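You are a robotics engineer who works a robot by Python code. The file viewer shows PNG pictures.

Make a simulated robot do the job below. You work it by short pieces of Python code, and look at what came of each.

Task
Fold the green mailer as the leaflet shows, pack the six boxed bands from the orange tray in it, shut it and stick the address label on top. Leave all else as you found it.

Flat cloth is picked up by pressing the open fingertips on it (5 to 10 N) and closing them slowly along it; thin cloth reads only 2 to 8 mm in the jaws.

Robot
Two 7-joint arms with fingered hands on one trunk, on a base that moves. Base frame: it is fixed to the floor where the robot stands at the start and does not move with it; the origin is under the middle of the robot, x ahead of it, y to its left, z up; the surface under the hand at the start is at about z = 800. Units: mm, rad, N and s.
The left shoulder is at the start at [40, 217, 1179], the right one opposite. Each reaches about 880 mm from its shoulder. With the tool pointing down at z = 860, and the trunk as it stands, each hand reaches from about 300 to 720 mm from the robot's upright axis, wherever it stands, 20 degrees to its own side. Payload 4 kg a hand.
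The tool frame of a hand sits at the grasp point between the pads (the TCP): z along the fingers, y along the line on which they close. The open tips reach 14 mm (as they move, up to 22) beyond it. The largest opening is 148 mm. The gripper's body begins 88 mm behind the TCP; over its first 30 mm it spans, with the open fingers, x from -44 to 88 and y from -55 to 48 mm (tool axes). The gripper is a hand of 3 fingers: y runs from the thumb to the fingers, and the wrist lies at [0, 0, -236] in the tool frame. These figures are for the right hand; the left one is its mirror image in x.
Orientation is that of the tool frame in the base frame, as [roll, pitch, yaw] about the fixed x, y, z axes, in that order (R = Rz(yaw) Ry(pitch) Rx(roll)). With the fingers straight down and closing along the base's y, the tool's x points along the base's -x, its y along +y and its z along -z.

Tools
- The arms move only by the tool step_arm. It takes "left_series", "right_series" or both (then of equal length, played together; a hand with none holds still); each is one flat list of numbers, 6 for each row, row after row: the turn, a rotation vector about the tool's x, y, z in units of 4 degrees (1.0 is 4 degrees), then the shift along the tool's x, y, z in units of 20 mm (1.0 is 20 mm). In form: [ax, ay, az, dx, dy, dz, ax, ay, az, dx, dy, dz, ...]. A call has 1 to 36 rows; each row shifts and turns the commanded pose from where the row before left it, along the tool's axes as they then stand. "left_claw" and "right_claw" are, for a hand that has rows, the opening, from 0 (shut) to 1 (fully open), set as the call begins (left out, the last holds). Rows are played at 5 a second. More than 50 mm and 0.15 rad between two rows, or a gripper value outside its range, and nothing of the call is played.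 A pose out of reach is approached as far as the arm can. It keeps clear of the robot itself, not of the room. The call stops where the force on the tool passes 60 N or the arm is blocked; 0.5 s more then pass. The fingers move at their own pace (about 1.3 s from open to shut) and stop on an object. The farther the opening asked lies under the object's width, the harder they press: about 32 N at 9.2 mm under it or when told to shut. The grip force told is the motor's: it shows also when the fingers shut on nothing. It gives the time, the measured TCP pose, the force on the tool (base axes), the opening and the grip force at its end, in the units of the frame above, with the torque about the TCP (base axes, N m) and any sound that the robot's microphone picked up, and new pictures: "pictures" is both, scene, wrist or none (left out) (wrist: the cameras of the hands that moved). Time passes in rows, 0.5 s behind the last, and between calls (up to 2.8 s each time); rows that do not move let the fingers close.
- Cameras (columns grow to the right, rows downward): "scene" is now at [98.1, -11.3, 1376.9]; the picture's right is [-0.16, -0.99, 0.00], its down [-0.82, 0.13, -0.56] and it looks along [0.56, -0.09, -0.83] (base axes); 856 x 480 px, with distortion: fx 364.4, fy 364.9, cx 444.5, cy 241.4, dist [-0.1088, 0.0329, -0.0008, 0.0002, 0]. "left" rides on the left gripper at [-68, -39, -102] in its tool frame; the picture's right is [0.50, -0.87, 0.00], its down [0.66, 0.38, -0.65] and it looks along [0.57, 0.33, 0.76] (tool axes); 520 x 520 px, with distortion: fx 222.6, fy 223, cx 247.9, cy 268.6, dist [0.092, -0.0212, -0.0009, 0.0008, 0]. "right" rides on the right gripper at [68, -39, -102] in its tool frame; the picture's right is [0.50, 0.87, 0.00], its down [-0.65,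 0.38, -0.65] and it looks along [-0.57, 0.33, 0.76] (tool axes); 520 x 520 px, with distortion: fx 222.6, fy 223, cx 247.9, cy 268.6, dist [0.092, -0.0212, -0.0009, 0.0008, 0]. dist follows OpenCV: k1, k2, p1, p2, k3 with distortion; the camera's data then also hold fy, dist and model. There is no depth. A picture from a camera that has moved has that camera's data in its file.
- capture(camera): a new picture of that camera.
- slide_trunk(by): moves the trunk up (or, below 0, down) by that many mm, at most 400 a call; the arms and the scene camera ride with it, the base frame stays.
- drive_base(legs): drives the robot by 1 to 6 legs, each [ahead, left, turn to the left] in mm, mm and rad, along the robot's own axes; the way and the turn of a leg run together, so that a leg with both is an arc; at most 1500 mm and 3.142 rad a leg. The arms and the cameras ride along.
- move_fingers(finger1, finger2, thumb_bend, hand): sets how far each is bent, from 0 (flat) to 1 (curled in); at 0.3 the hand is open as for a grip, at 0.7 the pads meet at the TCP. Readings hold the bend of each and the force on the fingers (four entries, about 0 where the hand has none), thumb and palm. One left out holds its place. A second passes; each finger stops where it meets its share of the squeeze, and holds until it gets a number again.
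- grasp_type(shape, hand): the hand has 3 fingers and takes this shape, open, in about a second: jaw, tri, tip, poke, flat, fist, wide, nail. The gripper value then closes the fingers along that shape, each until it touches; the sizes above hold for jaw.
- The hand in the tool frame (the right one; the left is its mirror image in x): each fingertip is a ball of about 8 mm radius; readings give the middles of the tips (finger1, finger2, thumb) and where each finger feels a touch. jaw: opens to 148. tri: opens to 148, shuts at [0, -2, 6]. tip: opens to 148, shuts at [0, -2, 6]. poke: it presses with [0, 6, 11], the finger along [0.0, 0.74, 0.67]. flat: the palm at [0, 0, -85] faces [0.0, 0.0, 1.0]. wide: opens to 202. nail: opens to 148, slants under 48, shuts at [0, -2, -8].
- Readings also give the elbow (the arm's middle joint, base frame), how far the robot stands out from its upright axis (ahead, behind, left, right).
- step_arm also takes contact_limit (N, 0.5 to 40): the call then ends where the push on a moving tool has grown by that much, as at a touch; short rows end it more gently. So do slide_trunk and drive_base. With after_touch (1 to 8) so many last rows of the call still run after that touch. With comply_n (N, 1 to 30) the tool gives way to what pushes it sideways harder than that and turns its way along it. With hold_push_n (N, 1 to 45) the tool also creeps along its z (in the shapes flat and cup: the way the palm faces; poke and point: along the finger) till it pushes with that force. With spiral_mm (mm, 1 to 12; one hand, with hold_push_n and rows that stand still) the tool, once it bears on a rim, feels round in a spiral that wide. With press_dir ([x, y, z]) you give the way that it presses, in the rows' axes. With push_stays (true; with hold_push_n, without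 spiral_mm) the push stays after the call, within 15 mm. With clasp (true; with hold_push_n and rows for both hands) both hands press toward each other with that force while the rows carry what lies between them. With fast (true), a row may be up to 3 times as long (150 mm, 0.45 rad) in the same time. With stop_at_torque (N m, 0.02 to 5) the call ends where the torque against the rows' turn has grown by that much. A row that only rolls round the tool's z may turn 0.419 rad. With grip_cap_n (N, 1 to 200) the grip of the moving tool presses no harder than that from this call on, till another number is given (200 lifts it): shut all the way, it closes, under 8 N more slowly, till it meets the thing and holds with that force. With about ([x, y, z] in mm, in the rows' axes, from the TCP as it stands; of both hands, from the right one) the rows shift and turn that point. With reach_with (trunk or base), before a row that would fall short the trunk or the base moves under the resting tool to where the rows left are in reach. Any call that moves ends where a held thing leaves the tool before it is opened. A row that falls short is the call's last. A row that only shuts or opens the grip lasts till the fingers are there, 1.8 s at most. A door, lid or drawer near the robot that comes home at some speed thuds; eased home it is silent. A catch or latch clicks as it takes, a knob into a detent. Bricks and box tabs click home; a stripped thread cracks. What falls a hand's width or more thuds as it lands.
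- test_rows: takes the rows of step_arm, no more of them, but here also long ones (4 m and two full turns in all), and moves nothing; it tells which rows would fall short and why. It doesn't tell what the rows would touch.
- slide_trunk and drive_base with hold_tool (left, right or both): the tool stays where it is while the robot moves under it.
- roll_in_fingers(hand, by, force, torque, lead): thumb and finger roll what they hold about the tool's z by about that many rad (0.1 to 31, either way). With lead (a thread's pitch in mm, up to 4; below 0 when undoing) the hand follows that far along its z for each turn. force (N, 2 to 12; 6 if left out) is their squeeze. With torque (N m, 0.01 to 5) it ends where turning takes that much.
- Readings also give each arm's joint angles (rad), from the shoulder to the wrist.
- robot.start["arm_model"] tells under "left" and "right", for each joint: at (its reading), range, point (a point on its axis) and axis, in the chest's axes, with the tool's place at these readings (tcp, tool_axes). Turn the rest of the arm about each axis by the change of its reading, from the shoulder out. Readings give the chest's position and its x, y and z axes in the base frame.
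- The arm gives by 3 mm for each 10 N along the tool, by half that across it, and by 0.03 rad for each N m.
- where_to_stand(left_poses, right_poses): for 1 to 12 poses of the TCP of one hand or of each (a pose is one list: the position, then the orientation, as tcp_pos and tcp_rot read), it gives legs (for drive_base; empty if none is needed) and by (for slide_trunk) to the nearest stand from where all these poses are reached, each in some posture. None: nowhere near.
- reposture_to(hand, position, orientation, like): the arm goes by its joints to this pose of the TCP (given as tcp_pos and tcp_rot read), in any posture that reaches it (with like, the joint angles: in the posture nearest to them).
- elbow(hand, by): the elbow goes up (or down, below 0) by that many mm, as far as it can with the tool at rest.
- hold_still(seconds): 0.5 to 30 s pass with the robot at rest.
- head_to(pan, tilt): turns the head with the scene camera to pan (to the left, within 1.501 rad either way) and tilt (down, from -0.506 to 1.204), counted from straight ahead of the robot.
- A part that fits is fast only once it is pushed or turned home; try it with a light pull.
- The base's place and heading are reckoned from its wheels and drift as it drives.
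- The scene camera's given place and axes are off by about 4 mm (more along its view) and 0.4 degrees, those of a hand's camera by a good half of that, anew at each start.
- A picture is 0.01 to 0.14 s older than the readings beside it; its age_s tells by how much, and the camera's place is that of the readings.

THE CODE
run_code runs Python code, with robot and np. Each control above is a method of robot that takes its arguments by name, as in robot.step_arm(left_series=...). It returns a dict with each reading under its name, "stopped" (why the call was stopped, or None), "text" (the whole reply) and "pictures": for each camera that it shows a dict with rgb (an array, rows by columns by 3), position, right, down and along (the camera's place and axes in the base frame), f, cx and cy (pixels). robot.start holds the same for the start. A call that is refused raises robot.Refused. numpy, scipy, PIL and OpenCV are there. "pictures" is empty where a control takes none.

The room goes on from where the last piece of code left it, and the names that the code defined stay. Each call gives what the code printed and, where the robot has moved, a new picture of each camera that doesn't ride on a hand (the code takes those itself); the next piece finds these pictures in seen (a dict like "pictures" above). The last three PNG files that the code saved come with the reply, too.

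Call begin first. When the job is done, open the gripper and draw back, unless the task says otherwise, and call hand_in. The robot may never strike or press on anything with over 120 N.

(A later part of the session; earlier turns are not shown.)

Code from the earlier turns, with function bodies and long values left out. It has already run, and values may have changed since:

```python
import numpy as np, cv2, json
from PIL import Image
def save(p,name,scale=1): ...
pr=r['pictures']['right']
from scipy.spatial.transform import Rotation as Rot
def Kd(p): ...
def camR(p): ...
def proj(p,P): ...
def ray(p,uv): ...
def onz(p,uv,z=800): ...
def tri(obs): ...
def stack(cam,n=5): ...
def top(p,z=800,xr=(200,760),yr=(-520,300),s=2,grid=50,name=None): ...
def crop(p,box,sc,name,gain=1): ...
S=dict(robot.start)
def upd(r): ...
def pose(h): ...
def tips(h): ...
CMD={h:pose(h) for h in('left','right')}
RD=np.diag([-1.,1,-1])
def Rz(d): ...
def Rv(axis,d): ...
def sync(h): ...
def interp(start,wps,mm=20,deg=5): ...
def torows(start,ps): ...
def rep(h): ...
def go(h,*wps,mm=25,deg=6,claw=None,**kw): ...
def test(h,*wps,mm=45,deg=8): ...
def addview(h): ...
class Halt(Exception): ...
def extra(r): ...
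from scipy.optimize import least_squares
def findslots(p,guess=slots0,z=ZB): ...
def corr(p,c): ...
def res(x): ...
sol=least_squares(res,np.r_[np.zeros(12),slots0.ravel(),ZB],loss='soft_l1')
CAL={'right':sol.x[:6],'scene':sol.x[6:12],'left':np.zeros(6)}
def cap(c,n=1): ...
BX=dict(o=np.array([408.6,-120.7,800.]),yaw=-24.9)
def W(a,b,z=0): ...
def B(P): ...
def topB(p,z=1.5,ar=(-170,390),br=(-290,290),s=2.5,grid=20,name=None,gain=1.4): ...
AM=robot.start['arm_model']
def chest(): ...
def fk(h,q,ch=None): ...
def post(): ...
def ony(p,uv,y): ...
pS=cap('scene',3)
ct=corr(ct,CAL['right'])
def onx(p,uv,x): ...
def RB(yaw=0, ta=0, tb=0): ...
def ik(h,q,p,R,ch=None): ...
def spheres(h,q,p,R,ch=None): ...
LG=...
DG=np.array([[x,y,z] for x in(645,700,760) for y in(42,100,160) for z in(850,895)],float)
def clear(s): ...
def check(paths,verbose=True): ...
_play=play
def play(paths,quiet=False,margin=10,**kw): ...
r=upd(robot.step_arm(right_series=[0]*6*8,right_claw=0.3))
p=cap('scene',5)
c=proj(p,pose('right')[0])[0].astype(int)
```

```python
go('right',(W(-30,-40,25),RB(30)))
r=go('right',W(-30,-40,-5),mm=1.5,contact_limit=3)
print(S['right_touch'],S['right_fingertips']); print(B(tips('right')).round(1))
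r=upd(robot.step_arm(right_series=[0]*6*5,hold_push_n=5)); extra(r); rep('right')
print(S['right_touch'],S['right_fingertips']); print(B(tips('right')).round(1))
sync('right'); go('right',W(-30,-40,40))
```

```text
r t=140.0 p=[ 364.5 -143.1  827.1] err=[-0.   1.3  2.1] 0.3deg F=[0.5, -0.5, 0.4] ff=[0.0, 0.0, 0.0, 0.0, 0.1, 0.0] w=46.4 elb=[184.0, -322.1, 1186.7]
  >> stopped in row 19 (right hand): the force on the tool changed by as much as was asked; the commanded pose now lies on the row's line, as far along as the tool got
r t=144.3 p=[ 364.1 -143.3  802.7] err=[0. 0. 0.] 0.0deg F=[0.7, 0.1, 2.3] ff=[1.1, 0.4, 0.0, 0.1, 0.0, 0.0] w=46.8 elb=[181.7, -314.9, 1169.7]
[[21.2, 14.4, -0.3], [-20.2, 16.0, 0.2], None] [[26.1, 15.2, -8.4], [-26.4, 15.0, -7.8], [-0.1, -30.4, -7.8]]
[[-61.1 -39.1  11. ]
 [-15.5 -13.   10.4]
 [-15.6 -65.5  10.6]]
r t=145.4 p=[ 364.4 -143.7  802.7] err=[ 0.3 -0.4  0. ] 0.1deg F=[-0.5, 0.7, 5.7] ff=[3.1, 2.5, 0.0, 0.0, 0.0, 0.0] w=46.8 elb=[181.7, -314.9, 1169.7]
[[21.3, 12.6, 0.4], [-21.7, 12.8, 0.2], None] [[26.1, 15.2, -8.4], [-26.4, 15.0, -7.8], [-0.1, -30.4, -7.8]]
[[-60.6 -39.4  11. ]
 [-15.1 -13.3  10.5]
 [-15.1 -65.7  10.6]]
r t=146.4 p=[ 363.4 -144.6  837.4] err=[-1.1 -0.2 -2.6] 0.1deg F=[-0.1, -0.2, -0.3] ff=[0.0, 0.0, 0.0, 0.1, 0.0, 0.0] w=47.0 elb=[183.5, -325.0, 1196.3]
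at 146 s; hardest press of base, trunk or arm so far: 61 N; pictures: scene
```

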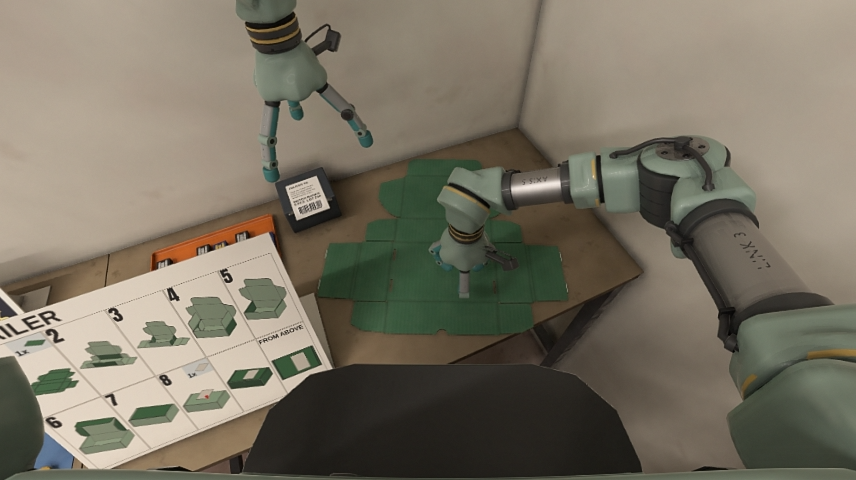

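```python
go('right',(W(-170,-130,120),RB(30)))
lv=[]
for yaw,pos in [(0,W(20,50,300)),(-60,W(0,40,220)),(30,W(0,40,200)),(110,W(0,40,200))]:
    go('left',(pos,RB(yaw)),deg=8); p=stack('left',2); lv.append(p)
SL=np.array([W(a,b,0.6) for a,b in [(39,109.5),(-39,109.5),(39,-109.5),(-39,-109.5)]])
SL=np.c_[sol.x[12:20].reshape(4,2),np.full(4,800.6)]
ob=[]
for i,v in enumerate(lv):
    f=findslots(v,SL[:,:2]); print([None if u is None else np.round(onz(v,u,800.6)[0,:2]-SL[j,:2],1).tolist() for j,u in enumerate(f)])
    ob+=[(i,j,u) for j,u in enumerate(f) if u is not None]
def res2(x): return np.r_[np.ravel([(proj(corr(lv[i],x[:6]),SL[j]+[x[6],x[7],0])[0]-u)/.4 for i,j,u in ob]),x[:3]/2.5,x[3:6]/.25,x[6:8]/2]
s2=least_squares(res2,np.zeros(8),loss='soft_l1'); print(s2.x.round(2),(res2(s2.x)[:-8]*.4).round(1))
CAL['left']=s2.x[:6]
```

```text
r t=148.6 p=[ 200.1 -166.6  919. ] err=[ 0.4  0.4 -1. ] 0.2deg F=[-0.3, -0.2, 0.4] ff=[0.1, 0.0, 0.1, 0.0, 0.0, 0.1] w=47.0 elb=[112.2, -414.9, 1245.6]
l t=151.2 p=[ 447.3  -83.7 1103.5] err=[-0.5  0.1  3.5] 0.3deg F=[0.0, 0.0, -0.4] ff=[0.0, 0.0, 0.1, 0.0, 0.0, 0.1] w=147.7 elb=[384.9, 178.7, 1429.8]
l t=153.4 p=[ 424.7  -82.8 1023.8] err=[-0.7  1.6  3.8] 0.3deg F=[-0.8, 0.3, -0.8] ff=[0.1, 0.0, 0.0, 0.1, 0.0, 0.1] w=147.7 elb=[404.9, 170.6, 1383.1]
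l t=156.3 p=[ 425.7  -83.6 1002.8] err=[0.3 0.8 2.8] 0.4deg F=[0.3, 0.3, -0.3] ff=[0.0, 0.0, 0.0, 0.0, 0.0, 0.1] w=147.7 elb=[406.1, 165.6, 1370.5]
l t=158.8 p=[ 424.4  -82.9 1002.1] err=[-1.   1.5  2.1] 0.2deg F=[0.2, 0.0, 0.4] ff=[0.1, 0.1, 0.0, 0.0, 0.0, 0.0] w=147.7 elb=[406.8, 168.4, 1369.8]
[[1.5, -1.2], [1.6, -1.0], [0.9, -1.2], [1.4, -1.0]]
[[1.3, -2.0], [1.8, -1.5], None, None]
[[-2.0, 1.5], [-1.9, 1.5], [-2.5, 0.5], [-2.0, 0.6]]
[[-0.7, -2.7], [-0.9, -2.4], [-1.4, -3.0], [-1.4, -2.4]]
[-0.15 -6.52 -2.51  0.92 -0.2  -0.01  0.42 -1.45] [-0.1  0.5 -0.1  0.2  0.2  0.4  0.1  0.8 -0.   0.9  0.1  0.5  0.1 -1.9
  0.3 -1.2  0.9 -1.5  0.2 -0.8 -0.3  0.2 -0.5  0.3 -0.4 -0.7 -0.1 -0.6]
at 159 s; hardest press of base, trunk or arm so far: 61 N; pictures: scene
```

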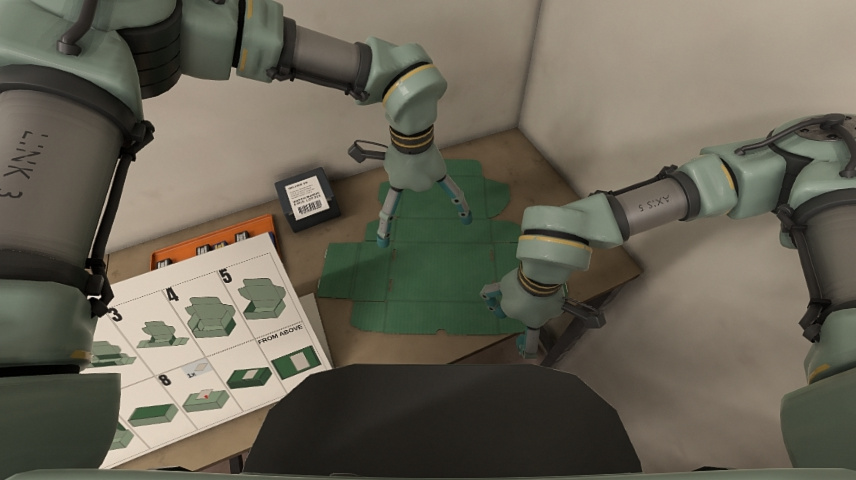

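```python
CAL['left']=np.zeros(6)
def settle(*hs):
    r=upd(robot.hold_still(seconds=0.6))
    for h in hs or ('left','right'): sync(h)
def press(h,n=10,rows=6,stay=True,d=(0,0,-1)):
    kw=dict(push_stays=True) if stay else {}
    r=upd(robot.step_arm(**{h+'_series':[0]*6*rows},hold_push_n=n,press_dir=[float(x) for x in CMD[h][1].T@np.array(d,float)],**kw)); extra(r); rep(h); sync(h); return r
def fing(h,f1=None,f2=None,th=None):
    kw={k:v for k,v in dict(finger1=f1,finger2=f2,thumb_bend=th).items() if v is not None}
    r=upd(robot.move_fingers(hand=h,**kw)); extra(r); print(h,S[h+'_fingertips']); return r
def shape(h,s,claw=None):
    r=upd(robot.grasp_type(shape=s,hand=h))
    if claw is not None: r=upd(robot.step_arm(**{h+'_series':[0]*6*6,h+'_claw':claw}))
    print(h,S[h+'_fingertips'])
settle()
go('left',(W(30,45,60),RB(0,0,12)),claw=0.3,deg=8)
go('left',W(30,45,28))
go('left',W(30,45,10),mm=2,contact_limit=3)
press('left',10); print(B(tips('left')).round(1))
fing('right',f2=0.0,th=0.0)
go('right',(W(-135,-35,50),RB(30)))
print(B(tips('right')).round(1))
save(cap('right'),'a.png',2)
```

```text
l t=162.7 p=[455.5 -92.7 861.8] err=[ 0.7 -0.2  1.8] 0.2deg F=[0.5, 0.7, 0.2] ff=[0.1, 0.1, 0.1, 0.0, 0.1, 0.1] w=45.3 elb=[421.4, 184.5, 1247.2]
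l t=163.6 p=[456.  -93.4 828. ] err=[ 1.2 -0.9  0. ] 0.4deg F=[-0.1, 1.1, 0.3] ff=[0.1, 0.0, 0.0, 0.0, 0.0, 0.1] w=45.3 elb=[418.6, 179.0, 1223.8]
  >> stopped in row 6 (left hand): the force on the tool changed by as much as was asked; the commanded pose now lies on the row's line, as far along as the tool got
l t=165.3 p=[455.7 -93.4 821.9] err=[0. 0. 0.] 0.0deg F=[1.3, -1.8, 1.8] ff=[1.2, 0.9, 0.0, 0.0, 0.0, 0.0] w=43.7 elb=[415.3, 174.9, 1214.4]
l t=167.1 p=[456.7 -92.5 821.9] err=[1.  0.9 0. ] 0.2deg F=[-1.3, -0.4, 11.7] ff=[2.7, 8.7, 0.0, 0.0, 0.0, 0.0] w=43.7 elb=[414.4, 179.0, 1218.3]
[[58.5 59.2 13.1]
 [ 5.  58.5 13.6]
 [32.  15.6 22.9]]
right [[27.5, 14.7, -8.4], [-88.8, 50.9, -6.6], [0.3, -112.4, -14.2]]
r t=171.1 p=[270.8 -94.3 848.3] err=[-0.6  1.3 -1.7] 0.2deg F=[0.9, 0.3, 0.2] ff=[0.0, 0.0, 0.0, 0.0, 0.0, 0.1] w=114.6 elb=[174.6, -337.9, 1187.6]
[[-167.2  -35.1   56.8]
 [ -79.6   62.6   61.4]
 [ -80.2 -131.6   62.6]]
at 171 s; hardest press of base, trunk or arm so far: 61 N; pictures: scene, a.png
```

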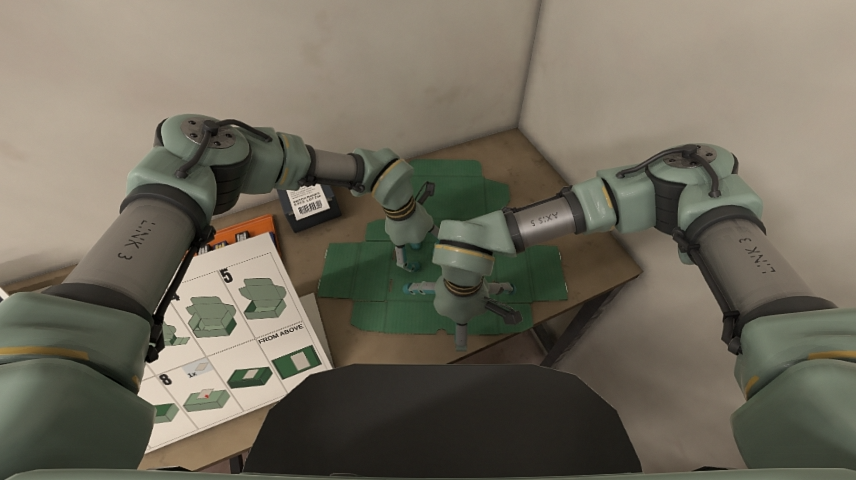

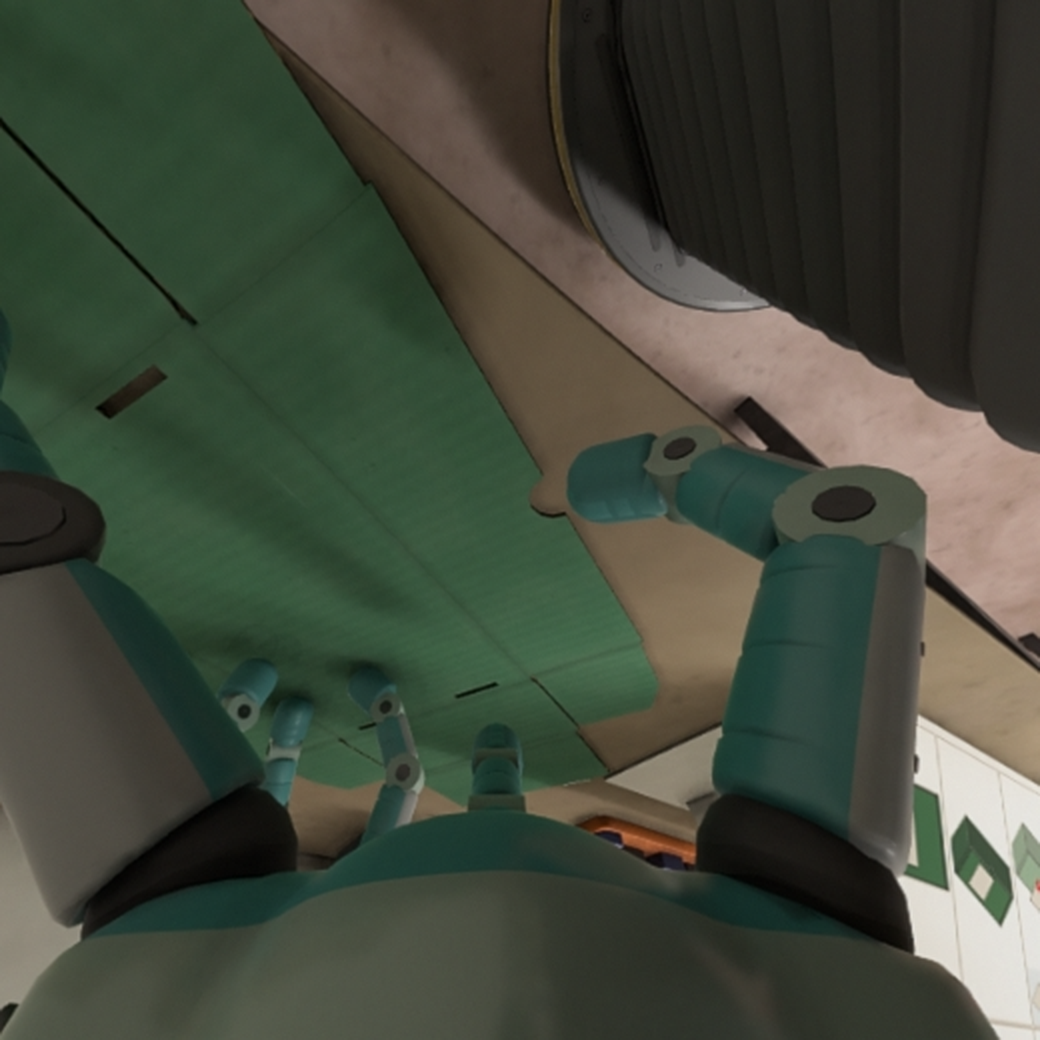

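```python
go('right',W(-127,-35,12))
go('right',W(-127,-35,-4),mm=1.5,contact_limit=2)
print(S['right_touch'],B(tips('right')).round(1))
ims=[]
def slide(h,d,n,push=2.5,dd=(0,0,-1)):
    R=CMD[h][1]; v=R.T@(Rz(BX['yaw'])@np.array(d,float))/20/n
    r=upd(robot.step_arm(**{h+'_series':[0,0,0,*map(float,v)]*n},hold_push_n=push,press_dir=[float(x) for x in R.T@np.array(dd,float)])); extra(r); sync(h)
    print(B(tips(h)).round(1).tolist(),'F',(np.array(S[h+'_ft_force'])@Rz(BX['yaw'])).round(1),S.get(h+'_touch') if h+'_touch' in r else None,S[h+'_finger forces'])
    if r['stopped']: raise Halt(r['stopped'])
for i in range(4):
    slide('right',[3.5,0,0],3)
    p=cap('right'); ims.append(cv2.resize(p['rgb'][190:320,230:360],(650,650),interpolation=cv2.INTER_CUBIC))
Image.fromarray(np.vstack([np.hstack(ims[:2]),np.hstack(ims[2:])])).save('a.png')
```

```text
r t=171.9 p=[278.  -97.1 810.5] err=[-0.7  1.9 -1.5] 0.2deg F=[0.7, 0.2, -0.3] ff=[0.1, 0.1, 0.1, 0.0, 0.1, 0.0] w=114.6 elb=[169.6, -328.6, 1165.4]
  >> stopped in row 10 (right hand): the force on the tool changed by as much as was asked; the commanded pose now lies on the row's line, as far along as the tool got
r t=174.4 p=[278.6 -97.5 800.5] err=[0. 0. 0.] 0.0deg F=[0.0, 1.7, 0.0] ff=[0.4, 0.0, 0.1, 0.0, 0.1, 0.1] w=114.4 elb=[167.9, -324.9, 1156.1]
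[[21.9, 17.1, 0.7], None, None] [[-158.8  -34.7    9. ]
 [ -71.2   63.    13.6]
 [ -71.7 -131.2   14.8]]
[[-153.8, -35.2, 8.4], [-67.3, 61.7, 13.5], [-67.8, -132.4, 14.7]] F [-1.6 -1.   2.5] [[21.9, 13.9, 0.0], None, None] [2.1, 0.2, 0.0, 0.1, 0.0, 0.0]
[[-149.3, -35.7, 7.8], [-62.8, 61.3, 12.9], [-63.3, -132.9, 14.1]] F [-0.4 -0.8  0.9] [[21.8, 12.4, -1.4], None, None] [1.7, 0.0, 0.1, 0.0, 0.0, 0.0]
[[-151.0, -35.7, 7.9], [-62.1, 62.1, 13.2], [-62.7, -132.1, 13.8]] F [-1.8 -0.5  2.9] [[22.9, 14.2, -1.1], None, None] [4.6, 0.1, 0.0, 0.0, 0.0, 0.1]
[[-149.8, -32.8, 8.6], [-59.8, 63.9, 13.4], [-60.2, -130.2, 14.5]] F [-4.5 -0.4  4.3] [[24.9, 15.3, -0.7], None, None] [6.0, 0.0, 0.0, 0.1, 0.1, 0.0]
at 179 s; hardest press of base, trunk or arm so far: 61 N; pictures: scene, a.png
```

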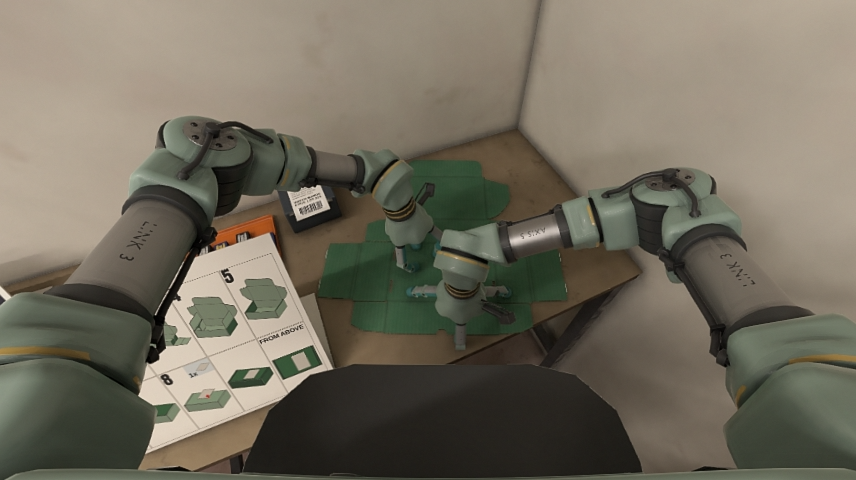

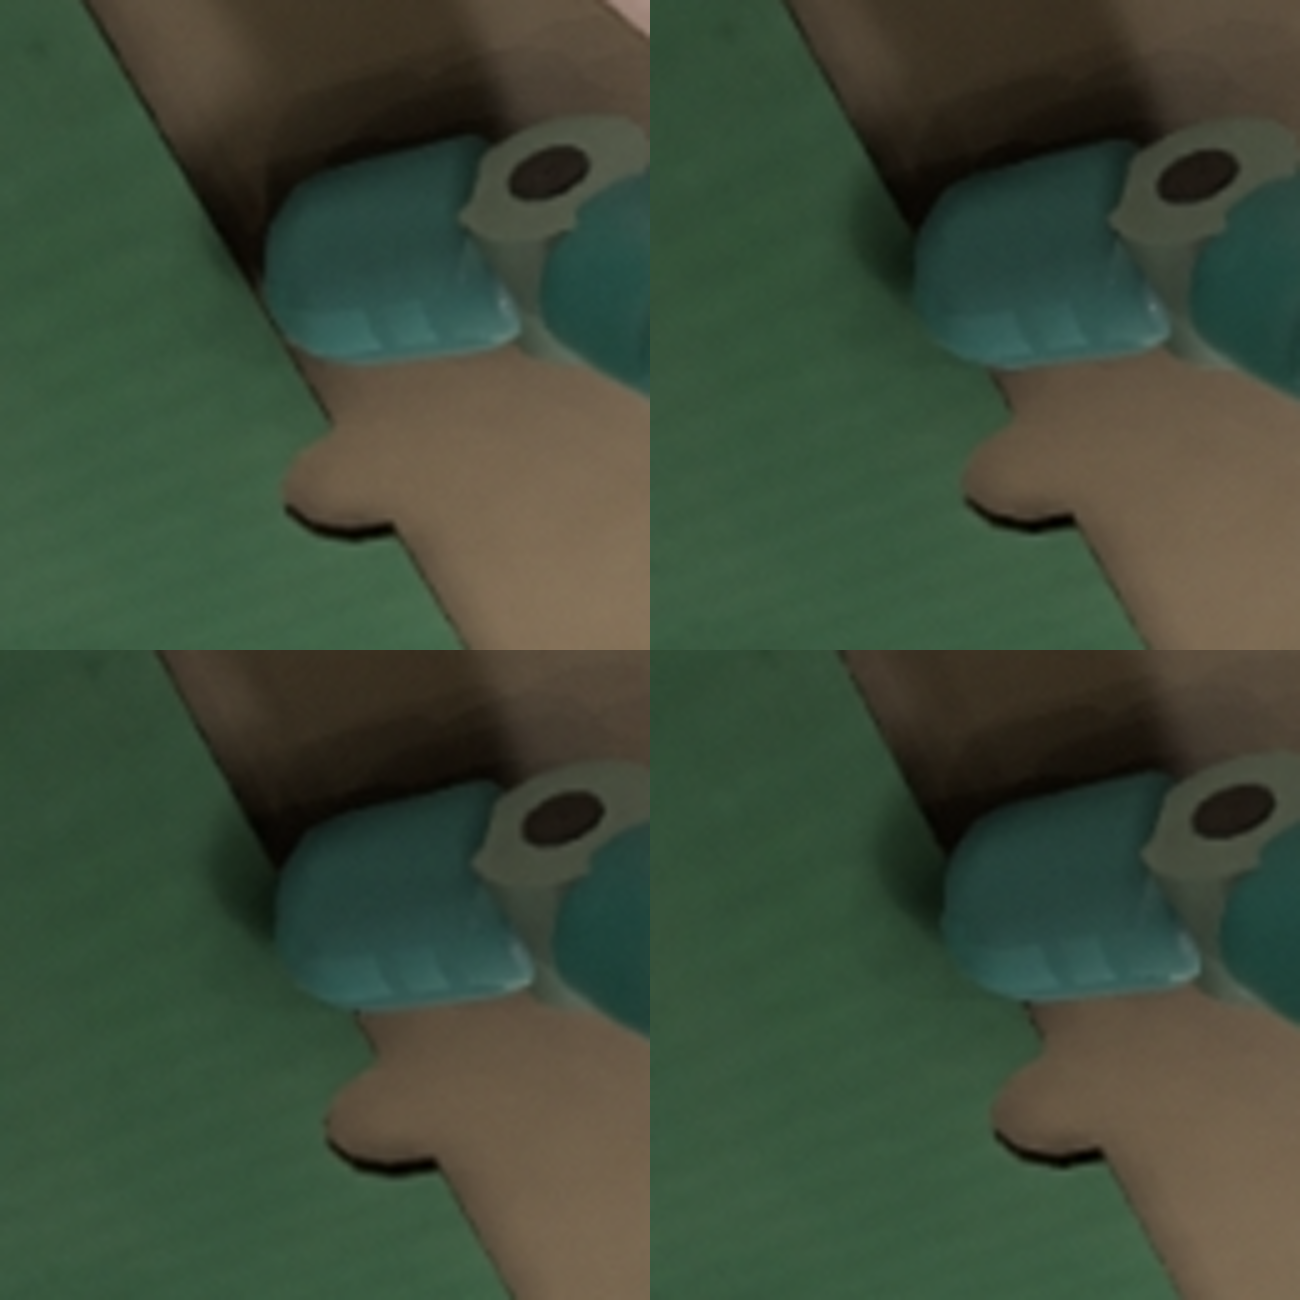

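```python
def rel(h,d,mm=2,**kw):
    r=go(h,CMD[h][0]+Rz(BX['yaw'])@np.array(d,float),mm=mm,quiet=True,**kw); st(h,r); return r
def st(h,r=None):
    print(h[0],'tips',B(tips(h)).round(1).tolist(),'F',(np.array(S[h+'_ft_force'])@Rz(BX['yaw'])).round(1),r.get(h+'_touch') if r else '',S[h+'_finger forces'][:2]+S[h+'_finger forces'][4:5])
ims=[]
for d in [(0,0,4),(0.5,0,5),(1.5,0,6),(2.5,0,6)]:
    rel('right',d,mm=1.5)
    p=cap('right'); ims.append(cv2.resize(p['rgb'][150:350,190:390],(650,650),interpolation=cv2.INTER_CUBIC))
Image.fromarray(np.vstack([np.hstack(ims[:2]),np.hstack(ims[2:])])).save('a.png')
```

```text
r tips [[-147.8, -34.4, 9.6], [-57.6, 62.8, 15.5], [-57.9, -131.4, 16.9]] F [-2.3  0.2 -0.2] [[27.3, 14.4, 0.9], None, None] [3.2, 0.0, 0.0]
r tips [[-146.4, -34.8, 12.8], [-55.5, 62.5, 20.0], [-55.8, -131.7, 21.5]] F [-2.4  0.1 -0.6] [[26.1, 15.6, 2.0], None, None] [2.7, 0.1, 0.1]
r tips [[-140.7, -34.7, 22.1], [-54.0, 61.9, 27.9], [-54.5, -132.3, 28.4]] F [-0.1  0.2  0. ] None [0.0, 0.0, 0.0]
r tips [[-139.2, -34.3, 27.6], [-52.5, 62.3, 33.4], [-53.0, -131.9, 33.9]] F [ 0.2  0.5 -0.5] None [0.0, 0.0, 0.0]
at 184 s; hardest press of base, trunk or arm so far: 61 N; pictures: scene, a.png
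```

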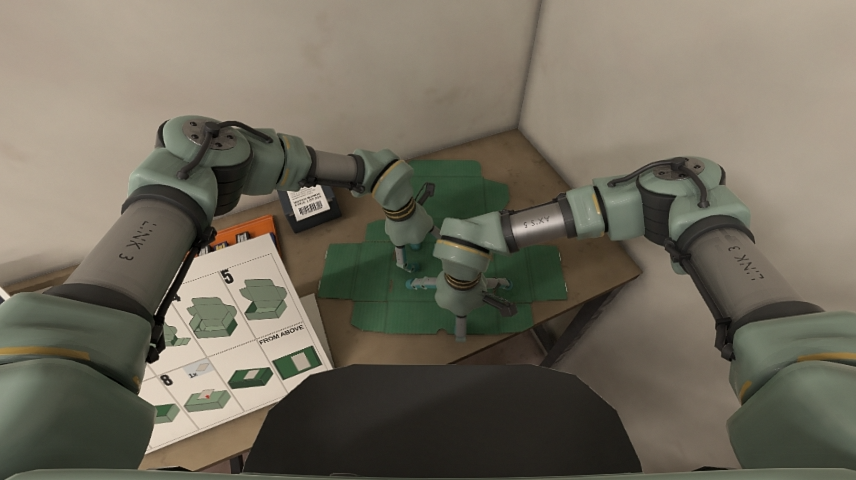

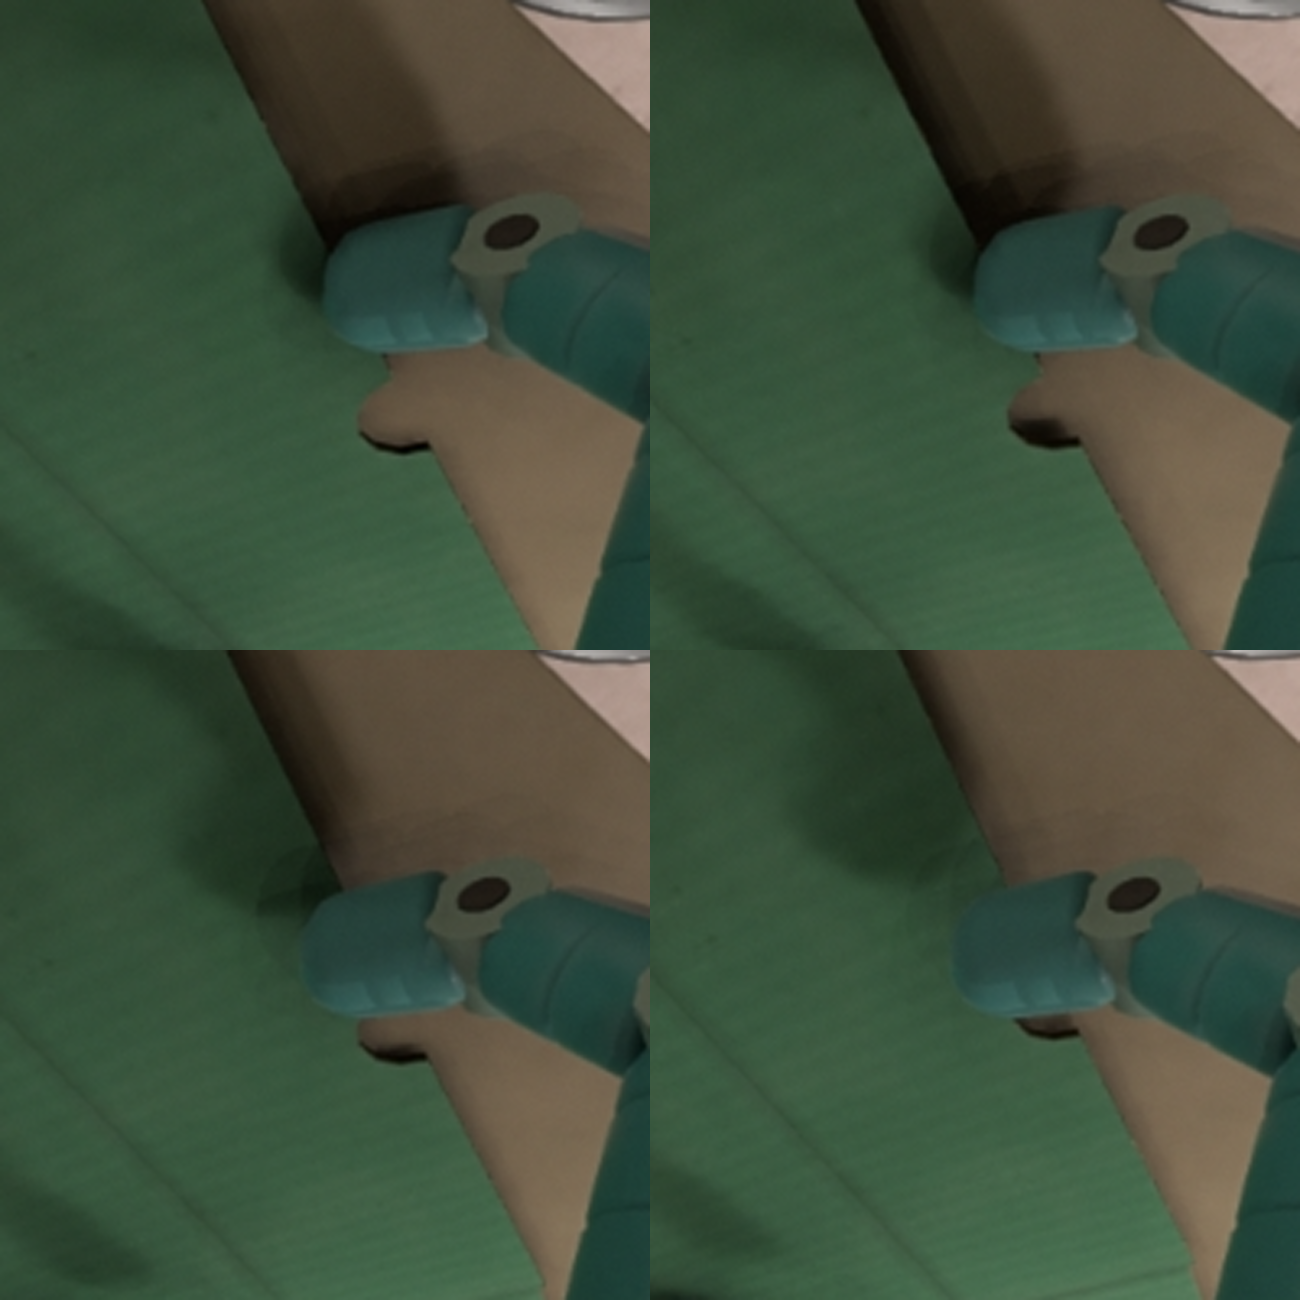

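```python
ANG=dict(F=0,K=0,L=0,T=0,FL=0,FR=0,KL=0,KR=0,WL=0,WR=0,SL=0,SR=0,IL=0,IR=0)
def hinge(pt,ax,ang):
    R=Rv(ax,ang) if ang else np.eye(3); M=np.eye(4); M[:3,:3]=R; M[:3,3]=np.array(pt,float)-R@np.array(pt,float); return M
def frames(A):
    z=1.0; M={'base':np.eye(4)}
    M['F']=hinge([-74.5,0,z],[0,1,0],A['F']); M['K']=hinge([73.5,0,z],[0,-1,0],A['K'])
    M['L']=M['K']@hinge([144.5,0,z],[0,-1,0],A['L']); M['T']=M['L']@hinge([287,0,z],[0,-1,0],A['T'])
    for s,n in((1,'L'),(-1,'R')):
        M['F'+n]=M['F']@hinge([0,s*112.5,z],[s,0,0],A['F'+n]); M['K'+n]=M['K']@hinge([0,s*112.5,z],[s,0,0],A['K'+n])
        M['W'+n]=M['L']@hinge([0,s*104.5,z],[s,0,0],A['W'+n]); M['S'+n]=hinge([0,s*115.5,z],[s,0,0],A['S'+n])
        M['M'+n]=M['S'+n]@hinge([0,s*188,z],[s,0,0],A['I'+n]/2); M['I'+n]=M['M'+n]@hinge([0,s*194,z],[s,0,0],A['I'+n]/2)
    return M
POLY={'base':[(-74.5,-115.5),(-74.5,115.5),(73.5,115.5),(73.5,-115.5)],'F':[(-74.5,-112.5),(-146,-112.5),(-146,-10),(-136,0),(-146,10),(-146,112.5),(-74.5,112.5)],'K':[(73.5,-112.5),(144.5,-112.5),(144.5,112.5),(73.5,112.5)],
'L':[(144.5,-104.5),(287,-104.5),(287,104.5),(144.5,104.5)],'T':[(287,-100),(335,-100),(346,-95),(351,-84),(351,84),(346,95),(335,100),(287,100)]}
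for s,n in((1,'L'),(-1,'R')):
    m=lambda L:[(a,s*b) for a,b in L]
    POLY['F'+n]=m([(-78,112.5),(-78,182),(-128,182),(-141,158),(-143.5,112.5)]); POLY['K'+n]=m([(77,112.5),(77,182),(127,182),(140,158),(142.5,112.5)])
    POLY['W'+n]=m([(146.5,104.5),(151,121),(165,137),(186,153),(209,166),(260,166),(281,104.5)])
    POLY['S'+n]=m([(-76,115.5),(-76,188),(75,188),(75,115.5)]); POLY['M'+n]=m([(-72,188),(-72,194),(71,194),(71,188)]); POLY['I'+n]=m([(-72,194),(-69.5,263.5),(68.5,263.5),(71,194)])
def PB(k,a,b,A=None,off=0): return (frames({**ANG,**(A or {})})[k]@np.array([a,b,1.0+off,1]))[:3]
def overlay(p,name=None,A=None,box=None,sc=2,gain=1.4,only=None):
    M=frames({**ANG,**(A or {})}); H,Wd=p['rgb'].shape[:2]; box=box or (0,0,Wd,H)
    im=np.clip(p['rgb']*float(gain),0,255).astype(np.uint8)[box[1]:box[3],box[0]:box[2]]
    im=cv2.resize(im,None,fx=sc,fy=sc,interpolation=cv2.INTER_CUBIC)
    for k,L in POLY.items():
        if only is not None and k not in only: continue
        P=np.array([(M[k]@[a,b,1.0,1])[:3] for a,b in L]); P=BX['o']+P@Rz(BX['yaw']).T
        for i in range(len(P)):
            a,b=P[i],P[(i+1)%len(P)]; n=max(2,int(np.linalg.norm(a-b)/4)); uv=proj(p,a+(b-a)*np.linspace(0,1,n)[:,None])
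            for u in uv:
                if u[0]>-900: cv2.circle(im,(int((u[0]+.5-box[0])*sc),int((u[1]+.5-box[1])*sc)),1,(255,60,255),-1)
    if name: Image.fromarray(im).save(name)
    return im
rel('right',(-45,0,10),mm=10)
overlay(cap('right',3),'a.png',sc=2.5)
overlay(cap('left',3),'b.png',sc=2.5)
overlay(cap('scene',3),'c.png',box=(290,140,620,380),sc=4)
```

```text
r tips [[-184.7, -34.6, 37.1], [-97.7, 61.8, 42.9], [-98.7, -132.4, 43.4]] F [-0.   0.3 -0.1] None [0.0, 0.0, 0.0]
at 185 s; hardest press of base, trunk or arm so far: 61 N; pictures: scene, a.png, b.png, c.png
```

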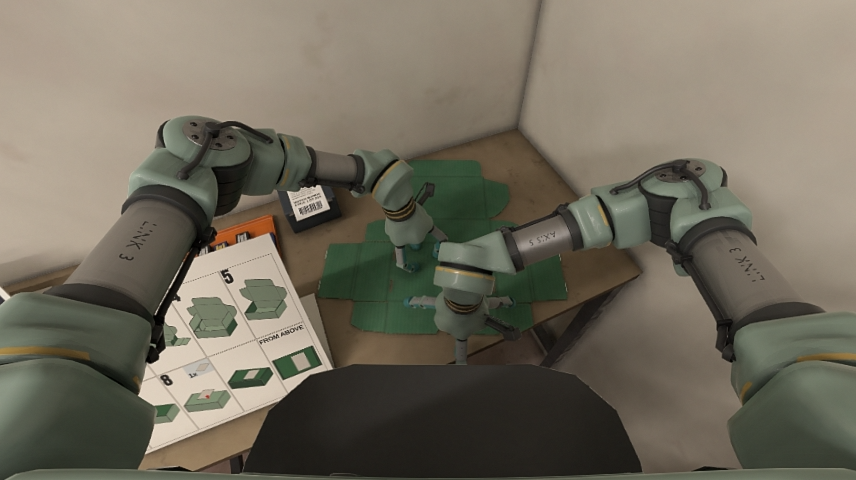

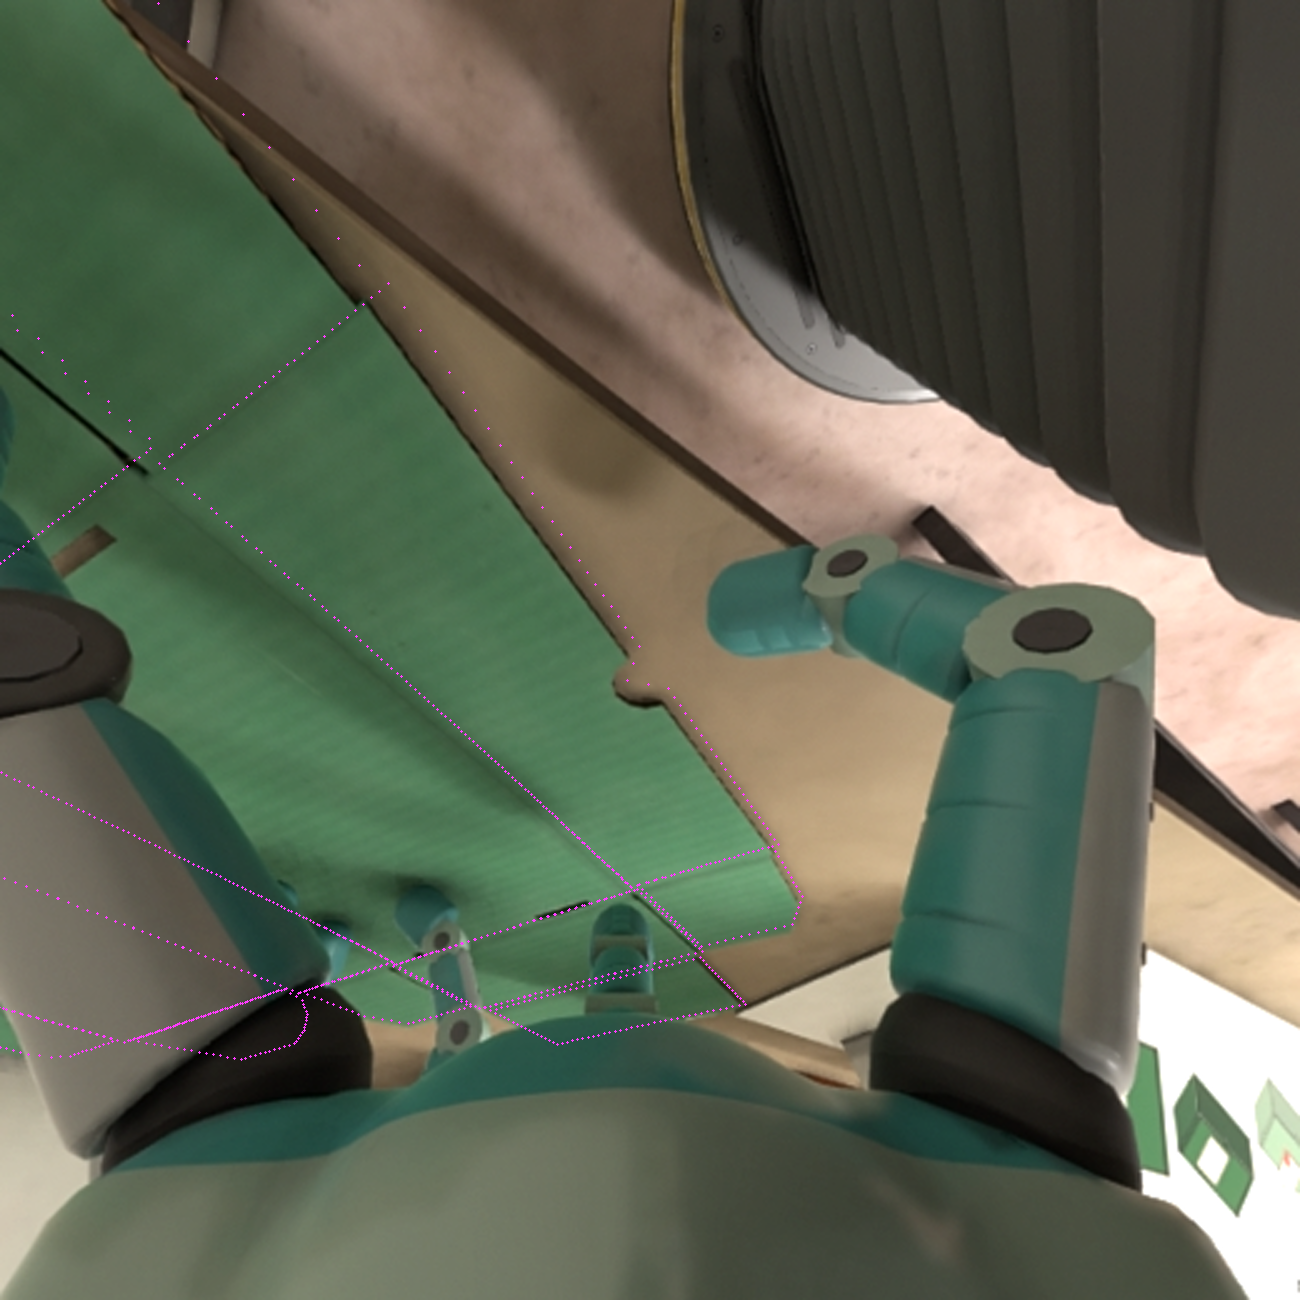

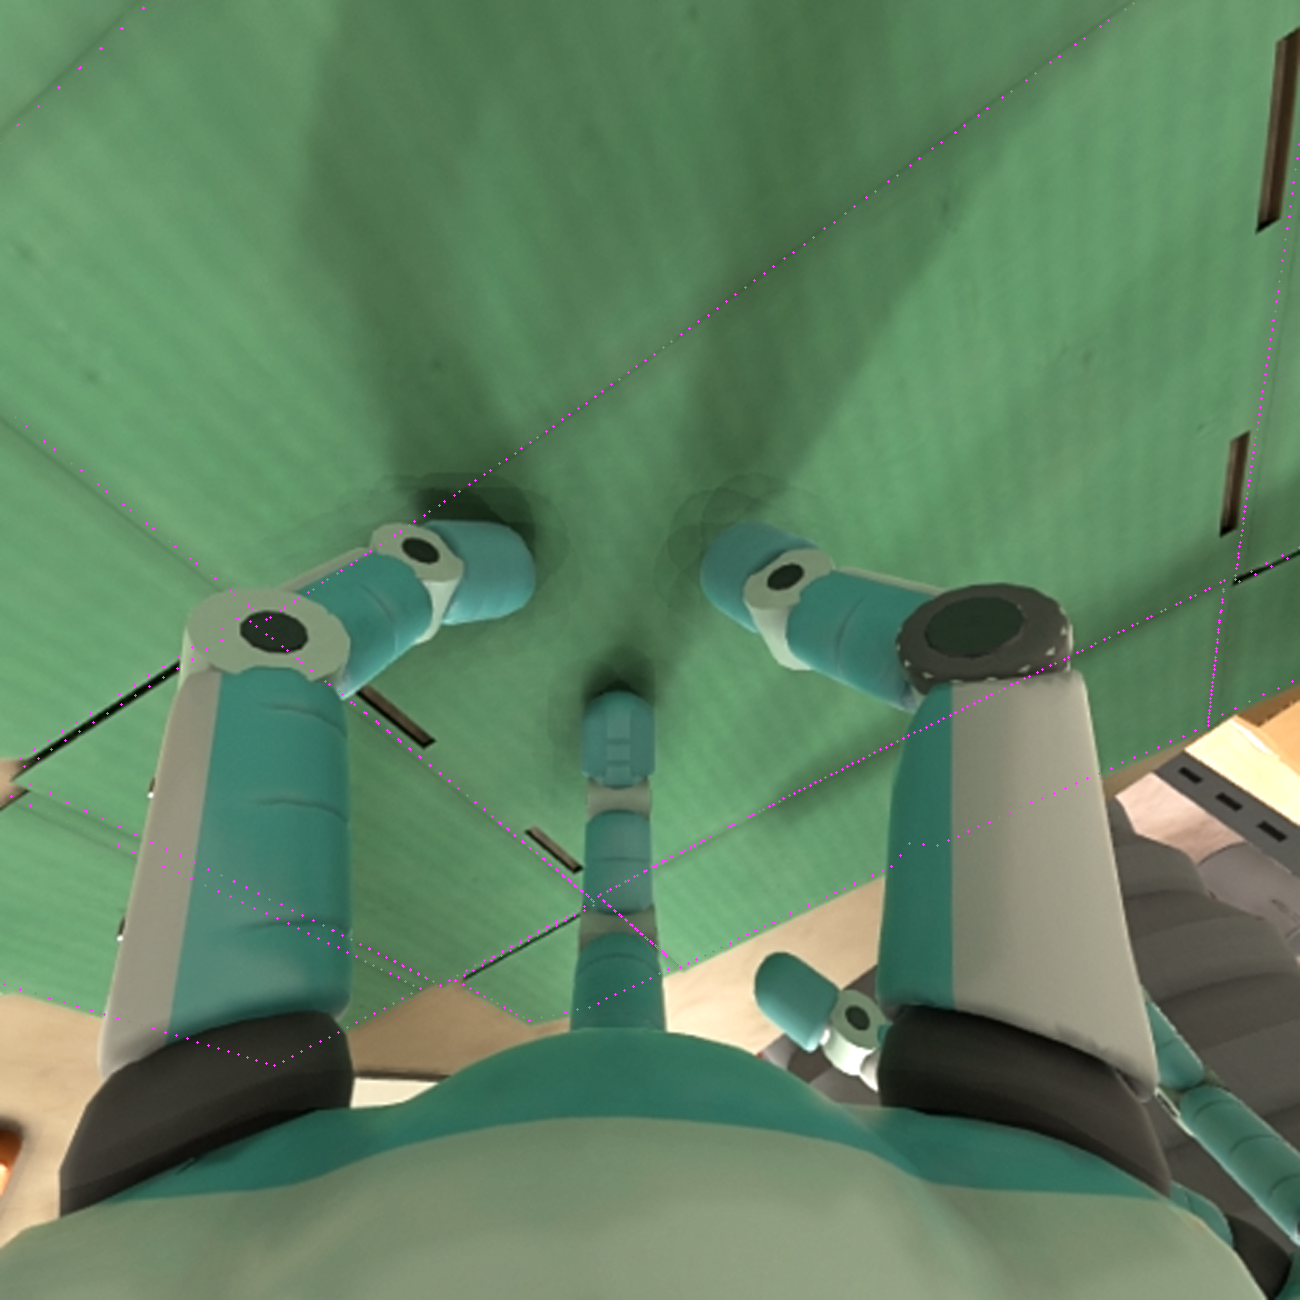

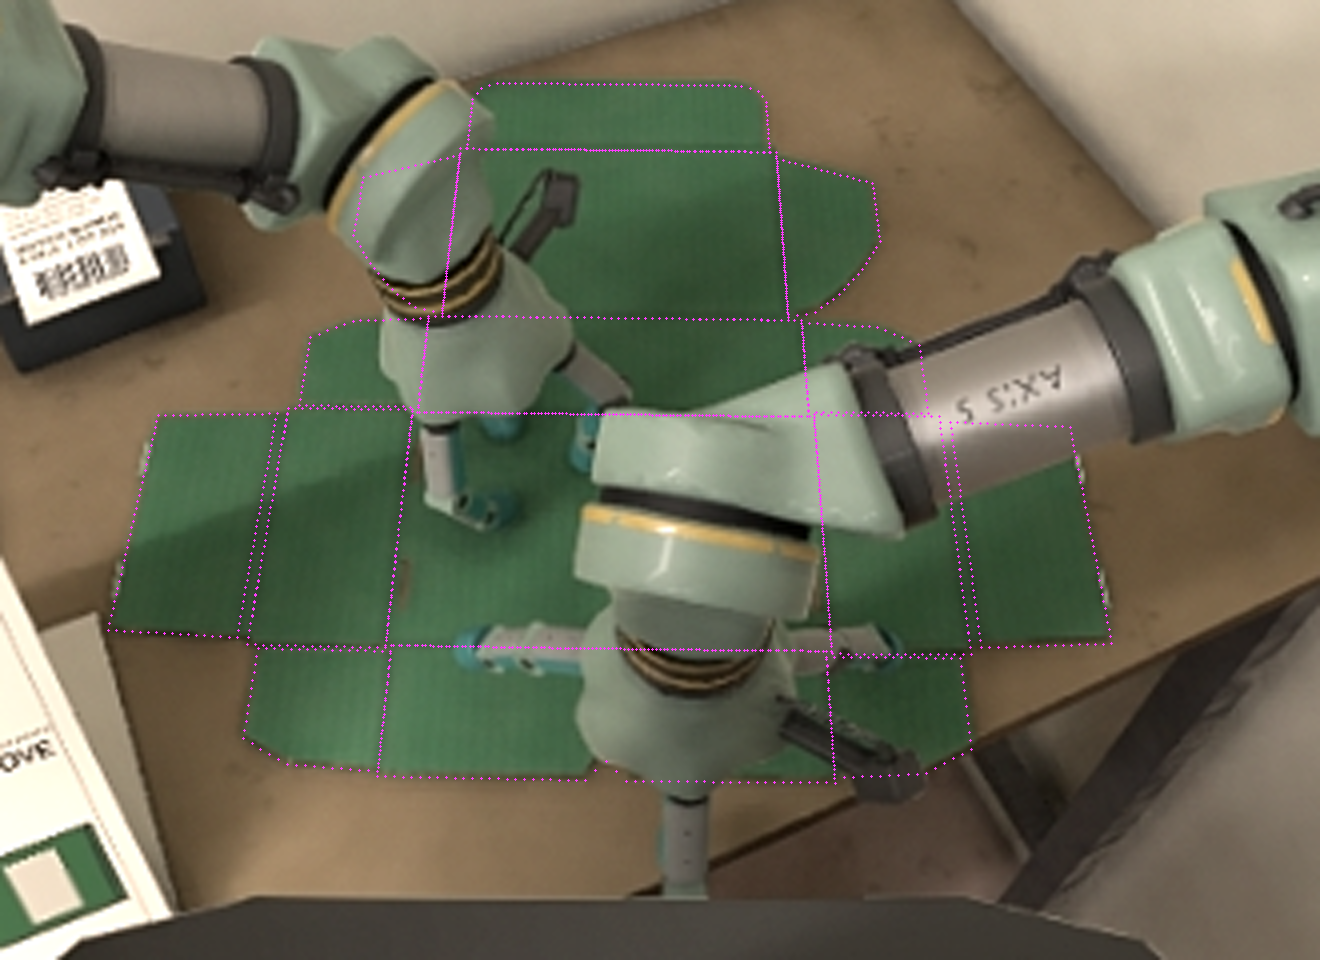

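```python
go('right',(W(-170,-130,120),RB(30)))
shape('right','poke')
settle()
go('left',(W(30,45,50),RB(0,0,12)))
go('left',(W(0,20,35),RB(0)),claw=0.65)
go('left',W(0,20,10),mm=2,contact_limit=3)
press('left',9,stay=False); st('left')
d=np.array([-45,-5,0.])@Rz(BX['yaw'])
slide('left',d,14,push=9)
settle()
rel('left',(0,0,15),mm=5)
BX['o']=BX['o']+[-43,-4,0]
go('left',(W(0,20,170),RB(0)),claw=1.0)
pl_=cap('left',2);ps_=cap('scene',3)
overlay(pl_,'b.png',sc=2.5)
overlay(ps_,'c.png',box=(290,140,620,380),sc=4)
```

```text
r t=187.1 p=[ 200.7 -169.2  918.1] err=[ 1.  -2.2 -1.9] 0.3deg F=[0.7, -0.9, 0.1] ff=[0.0, 0.0, 0.0, 0.0, 0.0, 0.0] w=114.4 elb=[108.4, -417.3, 1244.5]
right [[14.2, 7.8, -30.7], [-14.7, 8.6, -30.4], [-0.3, 2.1, 5.4]]
l t=190.6 p=[454.5 -93.4 844.9] err=[-0.3 -0.9 -5.1] 0.1deg F=[0.3, 0.1, -1.1] ff=[0.0, 0.1, 0.1, 0.0, 0.0, 0.0] w=44.7 elb=[415.9, 181.3, 1236.9]
l t=191.7 p=[ 416.  -102.1  829.6] err=[-1.   0.5 -5.4] 0.4deg F=[0.2, 0.8, 0.1] ff=[0.0, 0.0, 0.0, 0.0, 0.0, 0.0] w=95.3 elb=[399.8, 123.1, 1237.9]
  >> stopped in row 9 (left hand): the force on the tool changed by as much as was asked; the commanded pose now lies on the row's line, as far along as the tool got
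l t=194.1 p=[ 414.8 -102.8  818.6] err=[0. 0. 0.] 0.0deg F=[-0.2, 0.1, 0.2] ff=[0.0, 0.0, 0.0, 0.0, 0.0, 0.0] w=95.9 elb=[394.3, 117.4, 1233.6]
l t=195.4 p=[ 415.1 -104.3  816.6] err=[ 0.3 -1.5 -2. ] 0.2deg F=[-0.1, -0.4, 10.7] ff=[4.4, 5.4, 0.0, 0.0, 0.0, 0.0] w=97.5 elb=[396.3, 115.9, 1228.7]
l tips [[47.8, 46.9, 10.3], [-49.9, 46.1, 10.6], [-1.3, -38.4, 9.8]] F [ 0.1 -0.4 10.7]  [4.4, 5.4, 0.0]
[[9.9, 24.1, 11.8], [-86.8, 25.7, 11.2], [-38.5, -59.0, 10.3]] F [2.8 2.1 7.9] [[-51.2, 27.8, 15.0], [52.0, 26.9, 14.4], [3.0, -60.8, 13.8]] [2.2, 4.6, 0.0, 0.0, 0.7, 0.0]
l tips [[5.9, 22.4, 22.6], [-90.8, 24.1, 22.5], [-43.4, -60.8, 22.4]] F [-0.2  0.8  0.6] None [0.1, 0.1, 0.1]
l t=202.6 p=[ 371.9 -104.1  965.3] err=[-2.1  2.5 -4.7] 0.4deg F=[-0.6, 0.1, -0.3] ff=[0.1, 0.0, 0.1, 0.0, 0.0, 0.1] w=147.3 elb=[402.4, 139.6, 1345.5]
at 203 s; hardest press of base, trunk or arm so far: 61 N; pictures: scene, b.png, c.png
```

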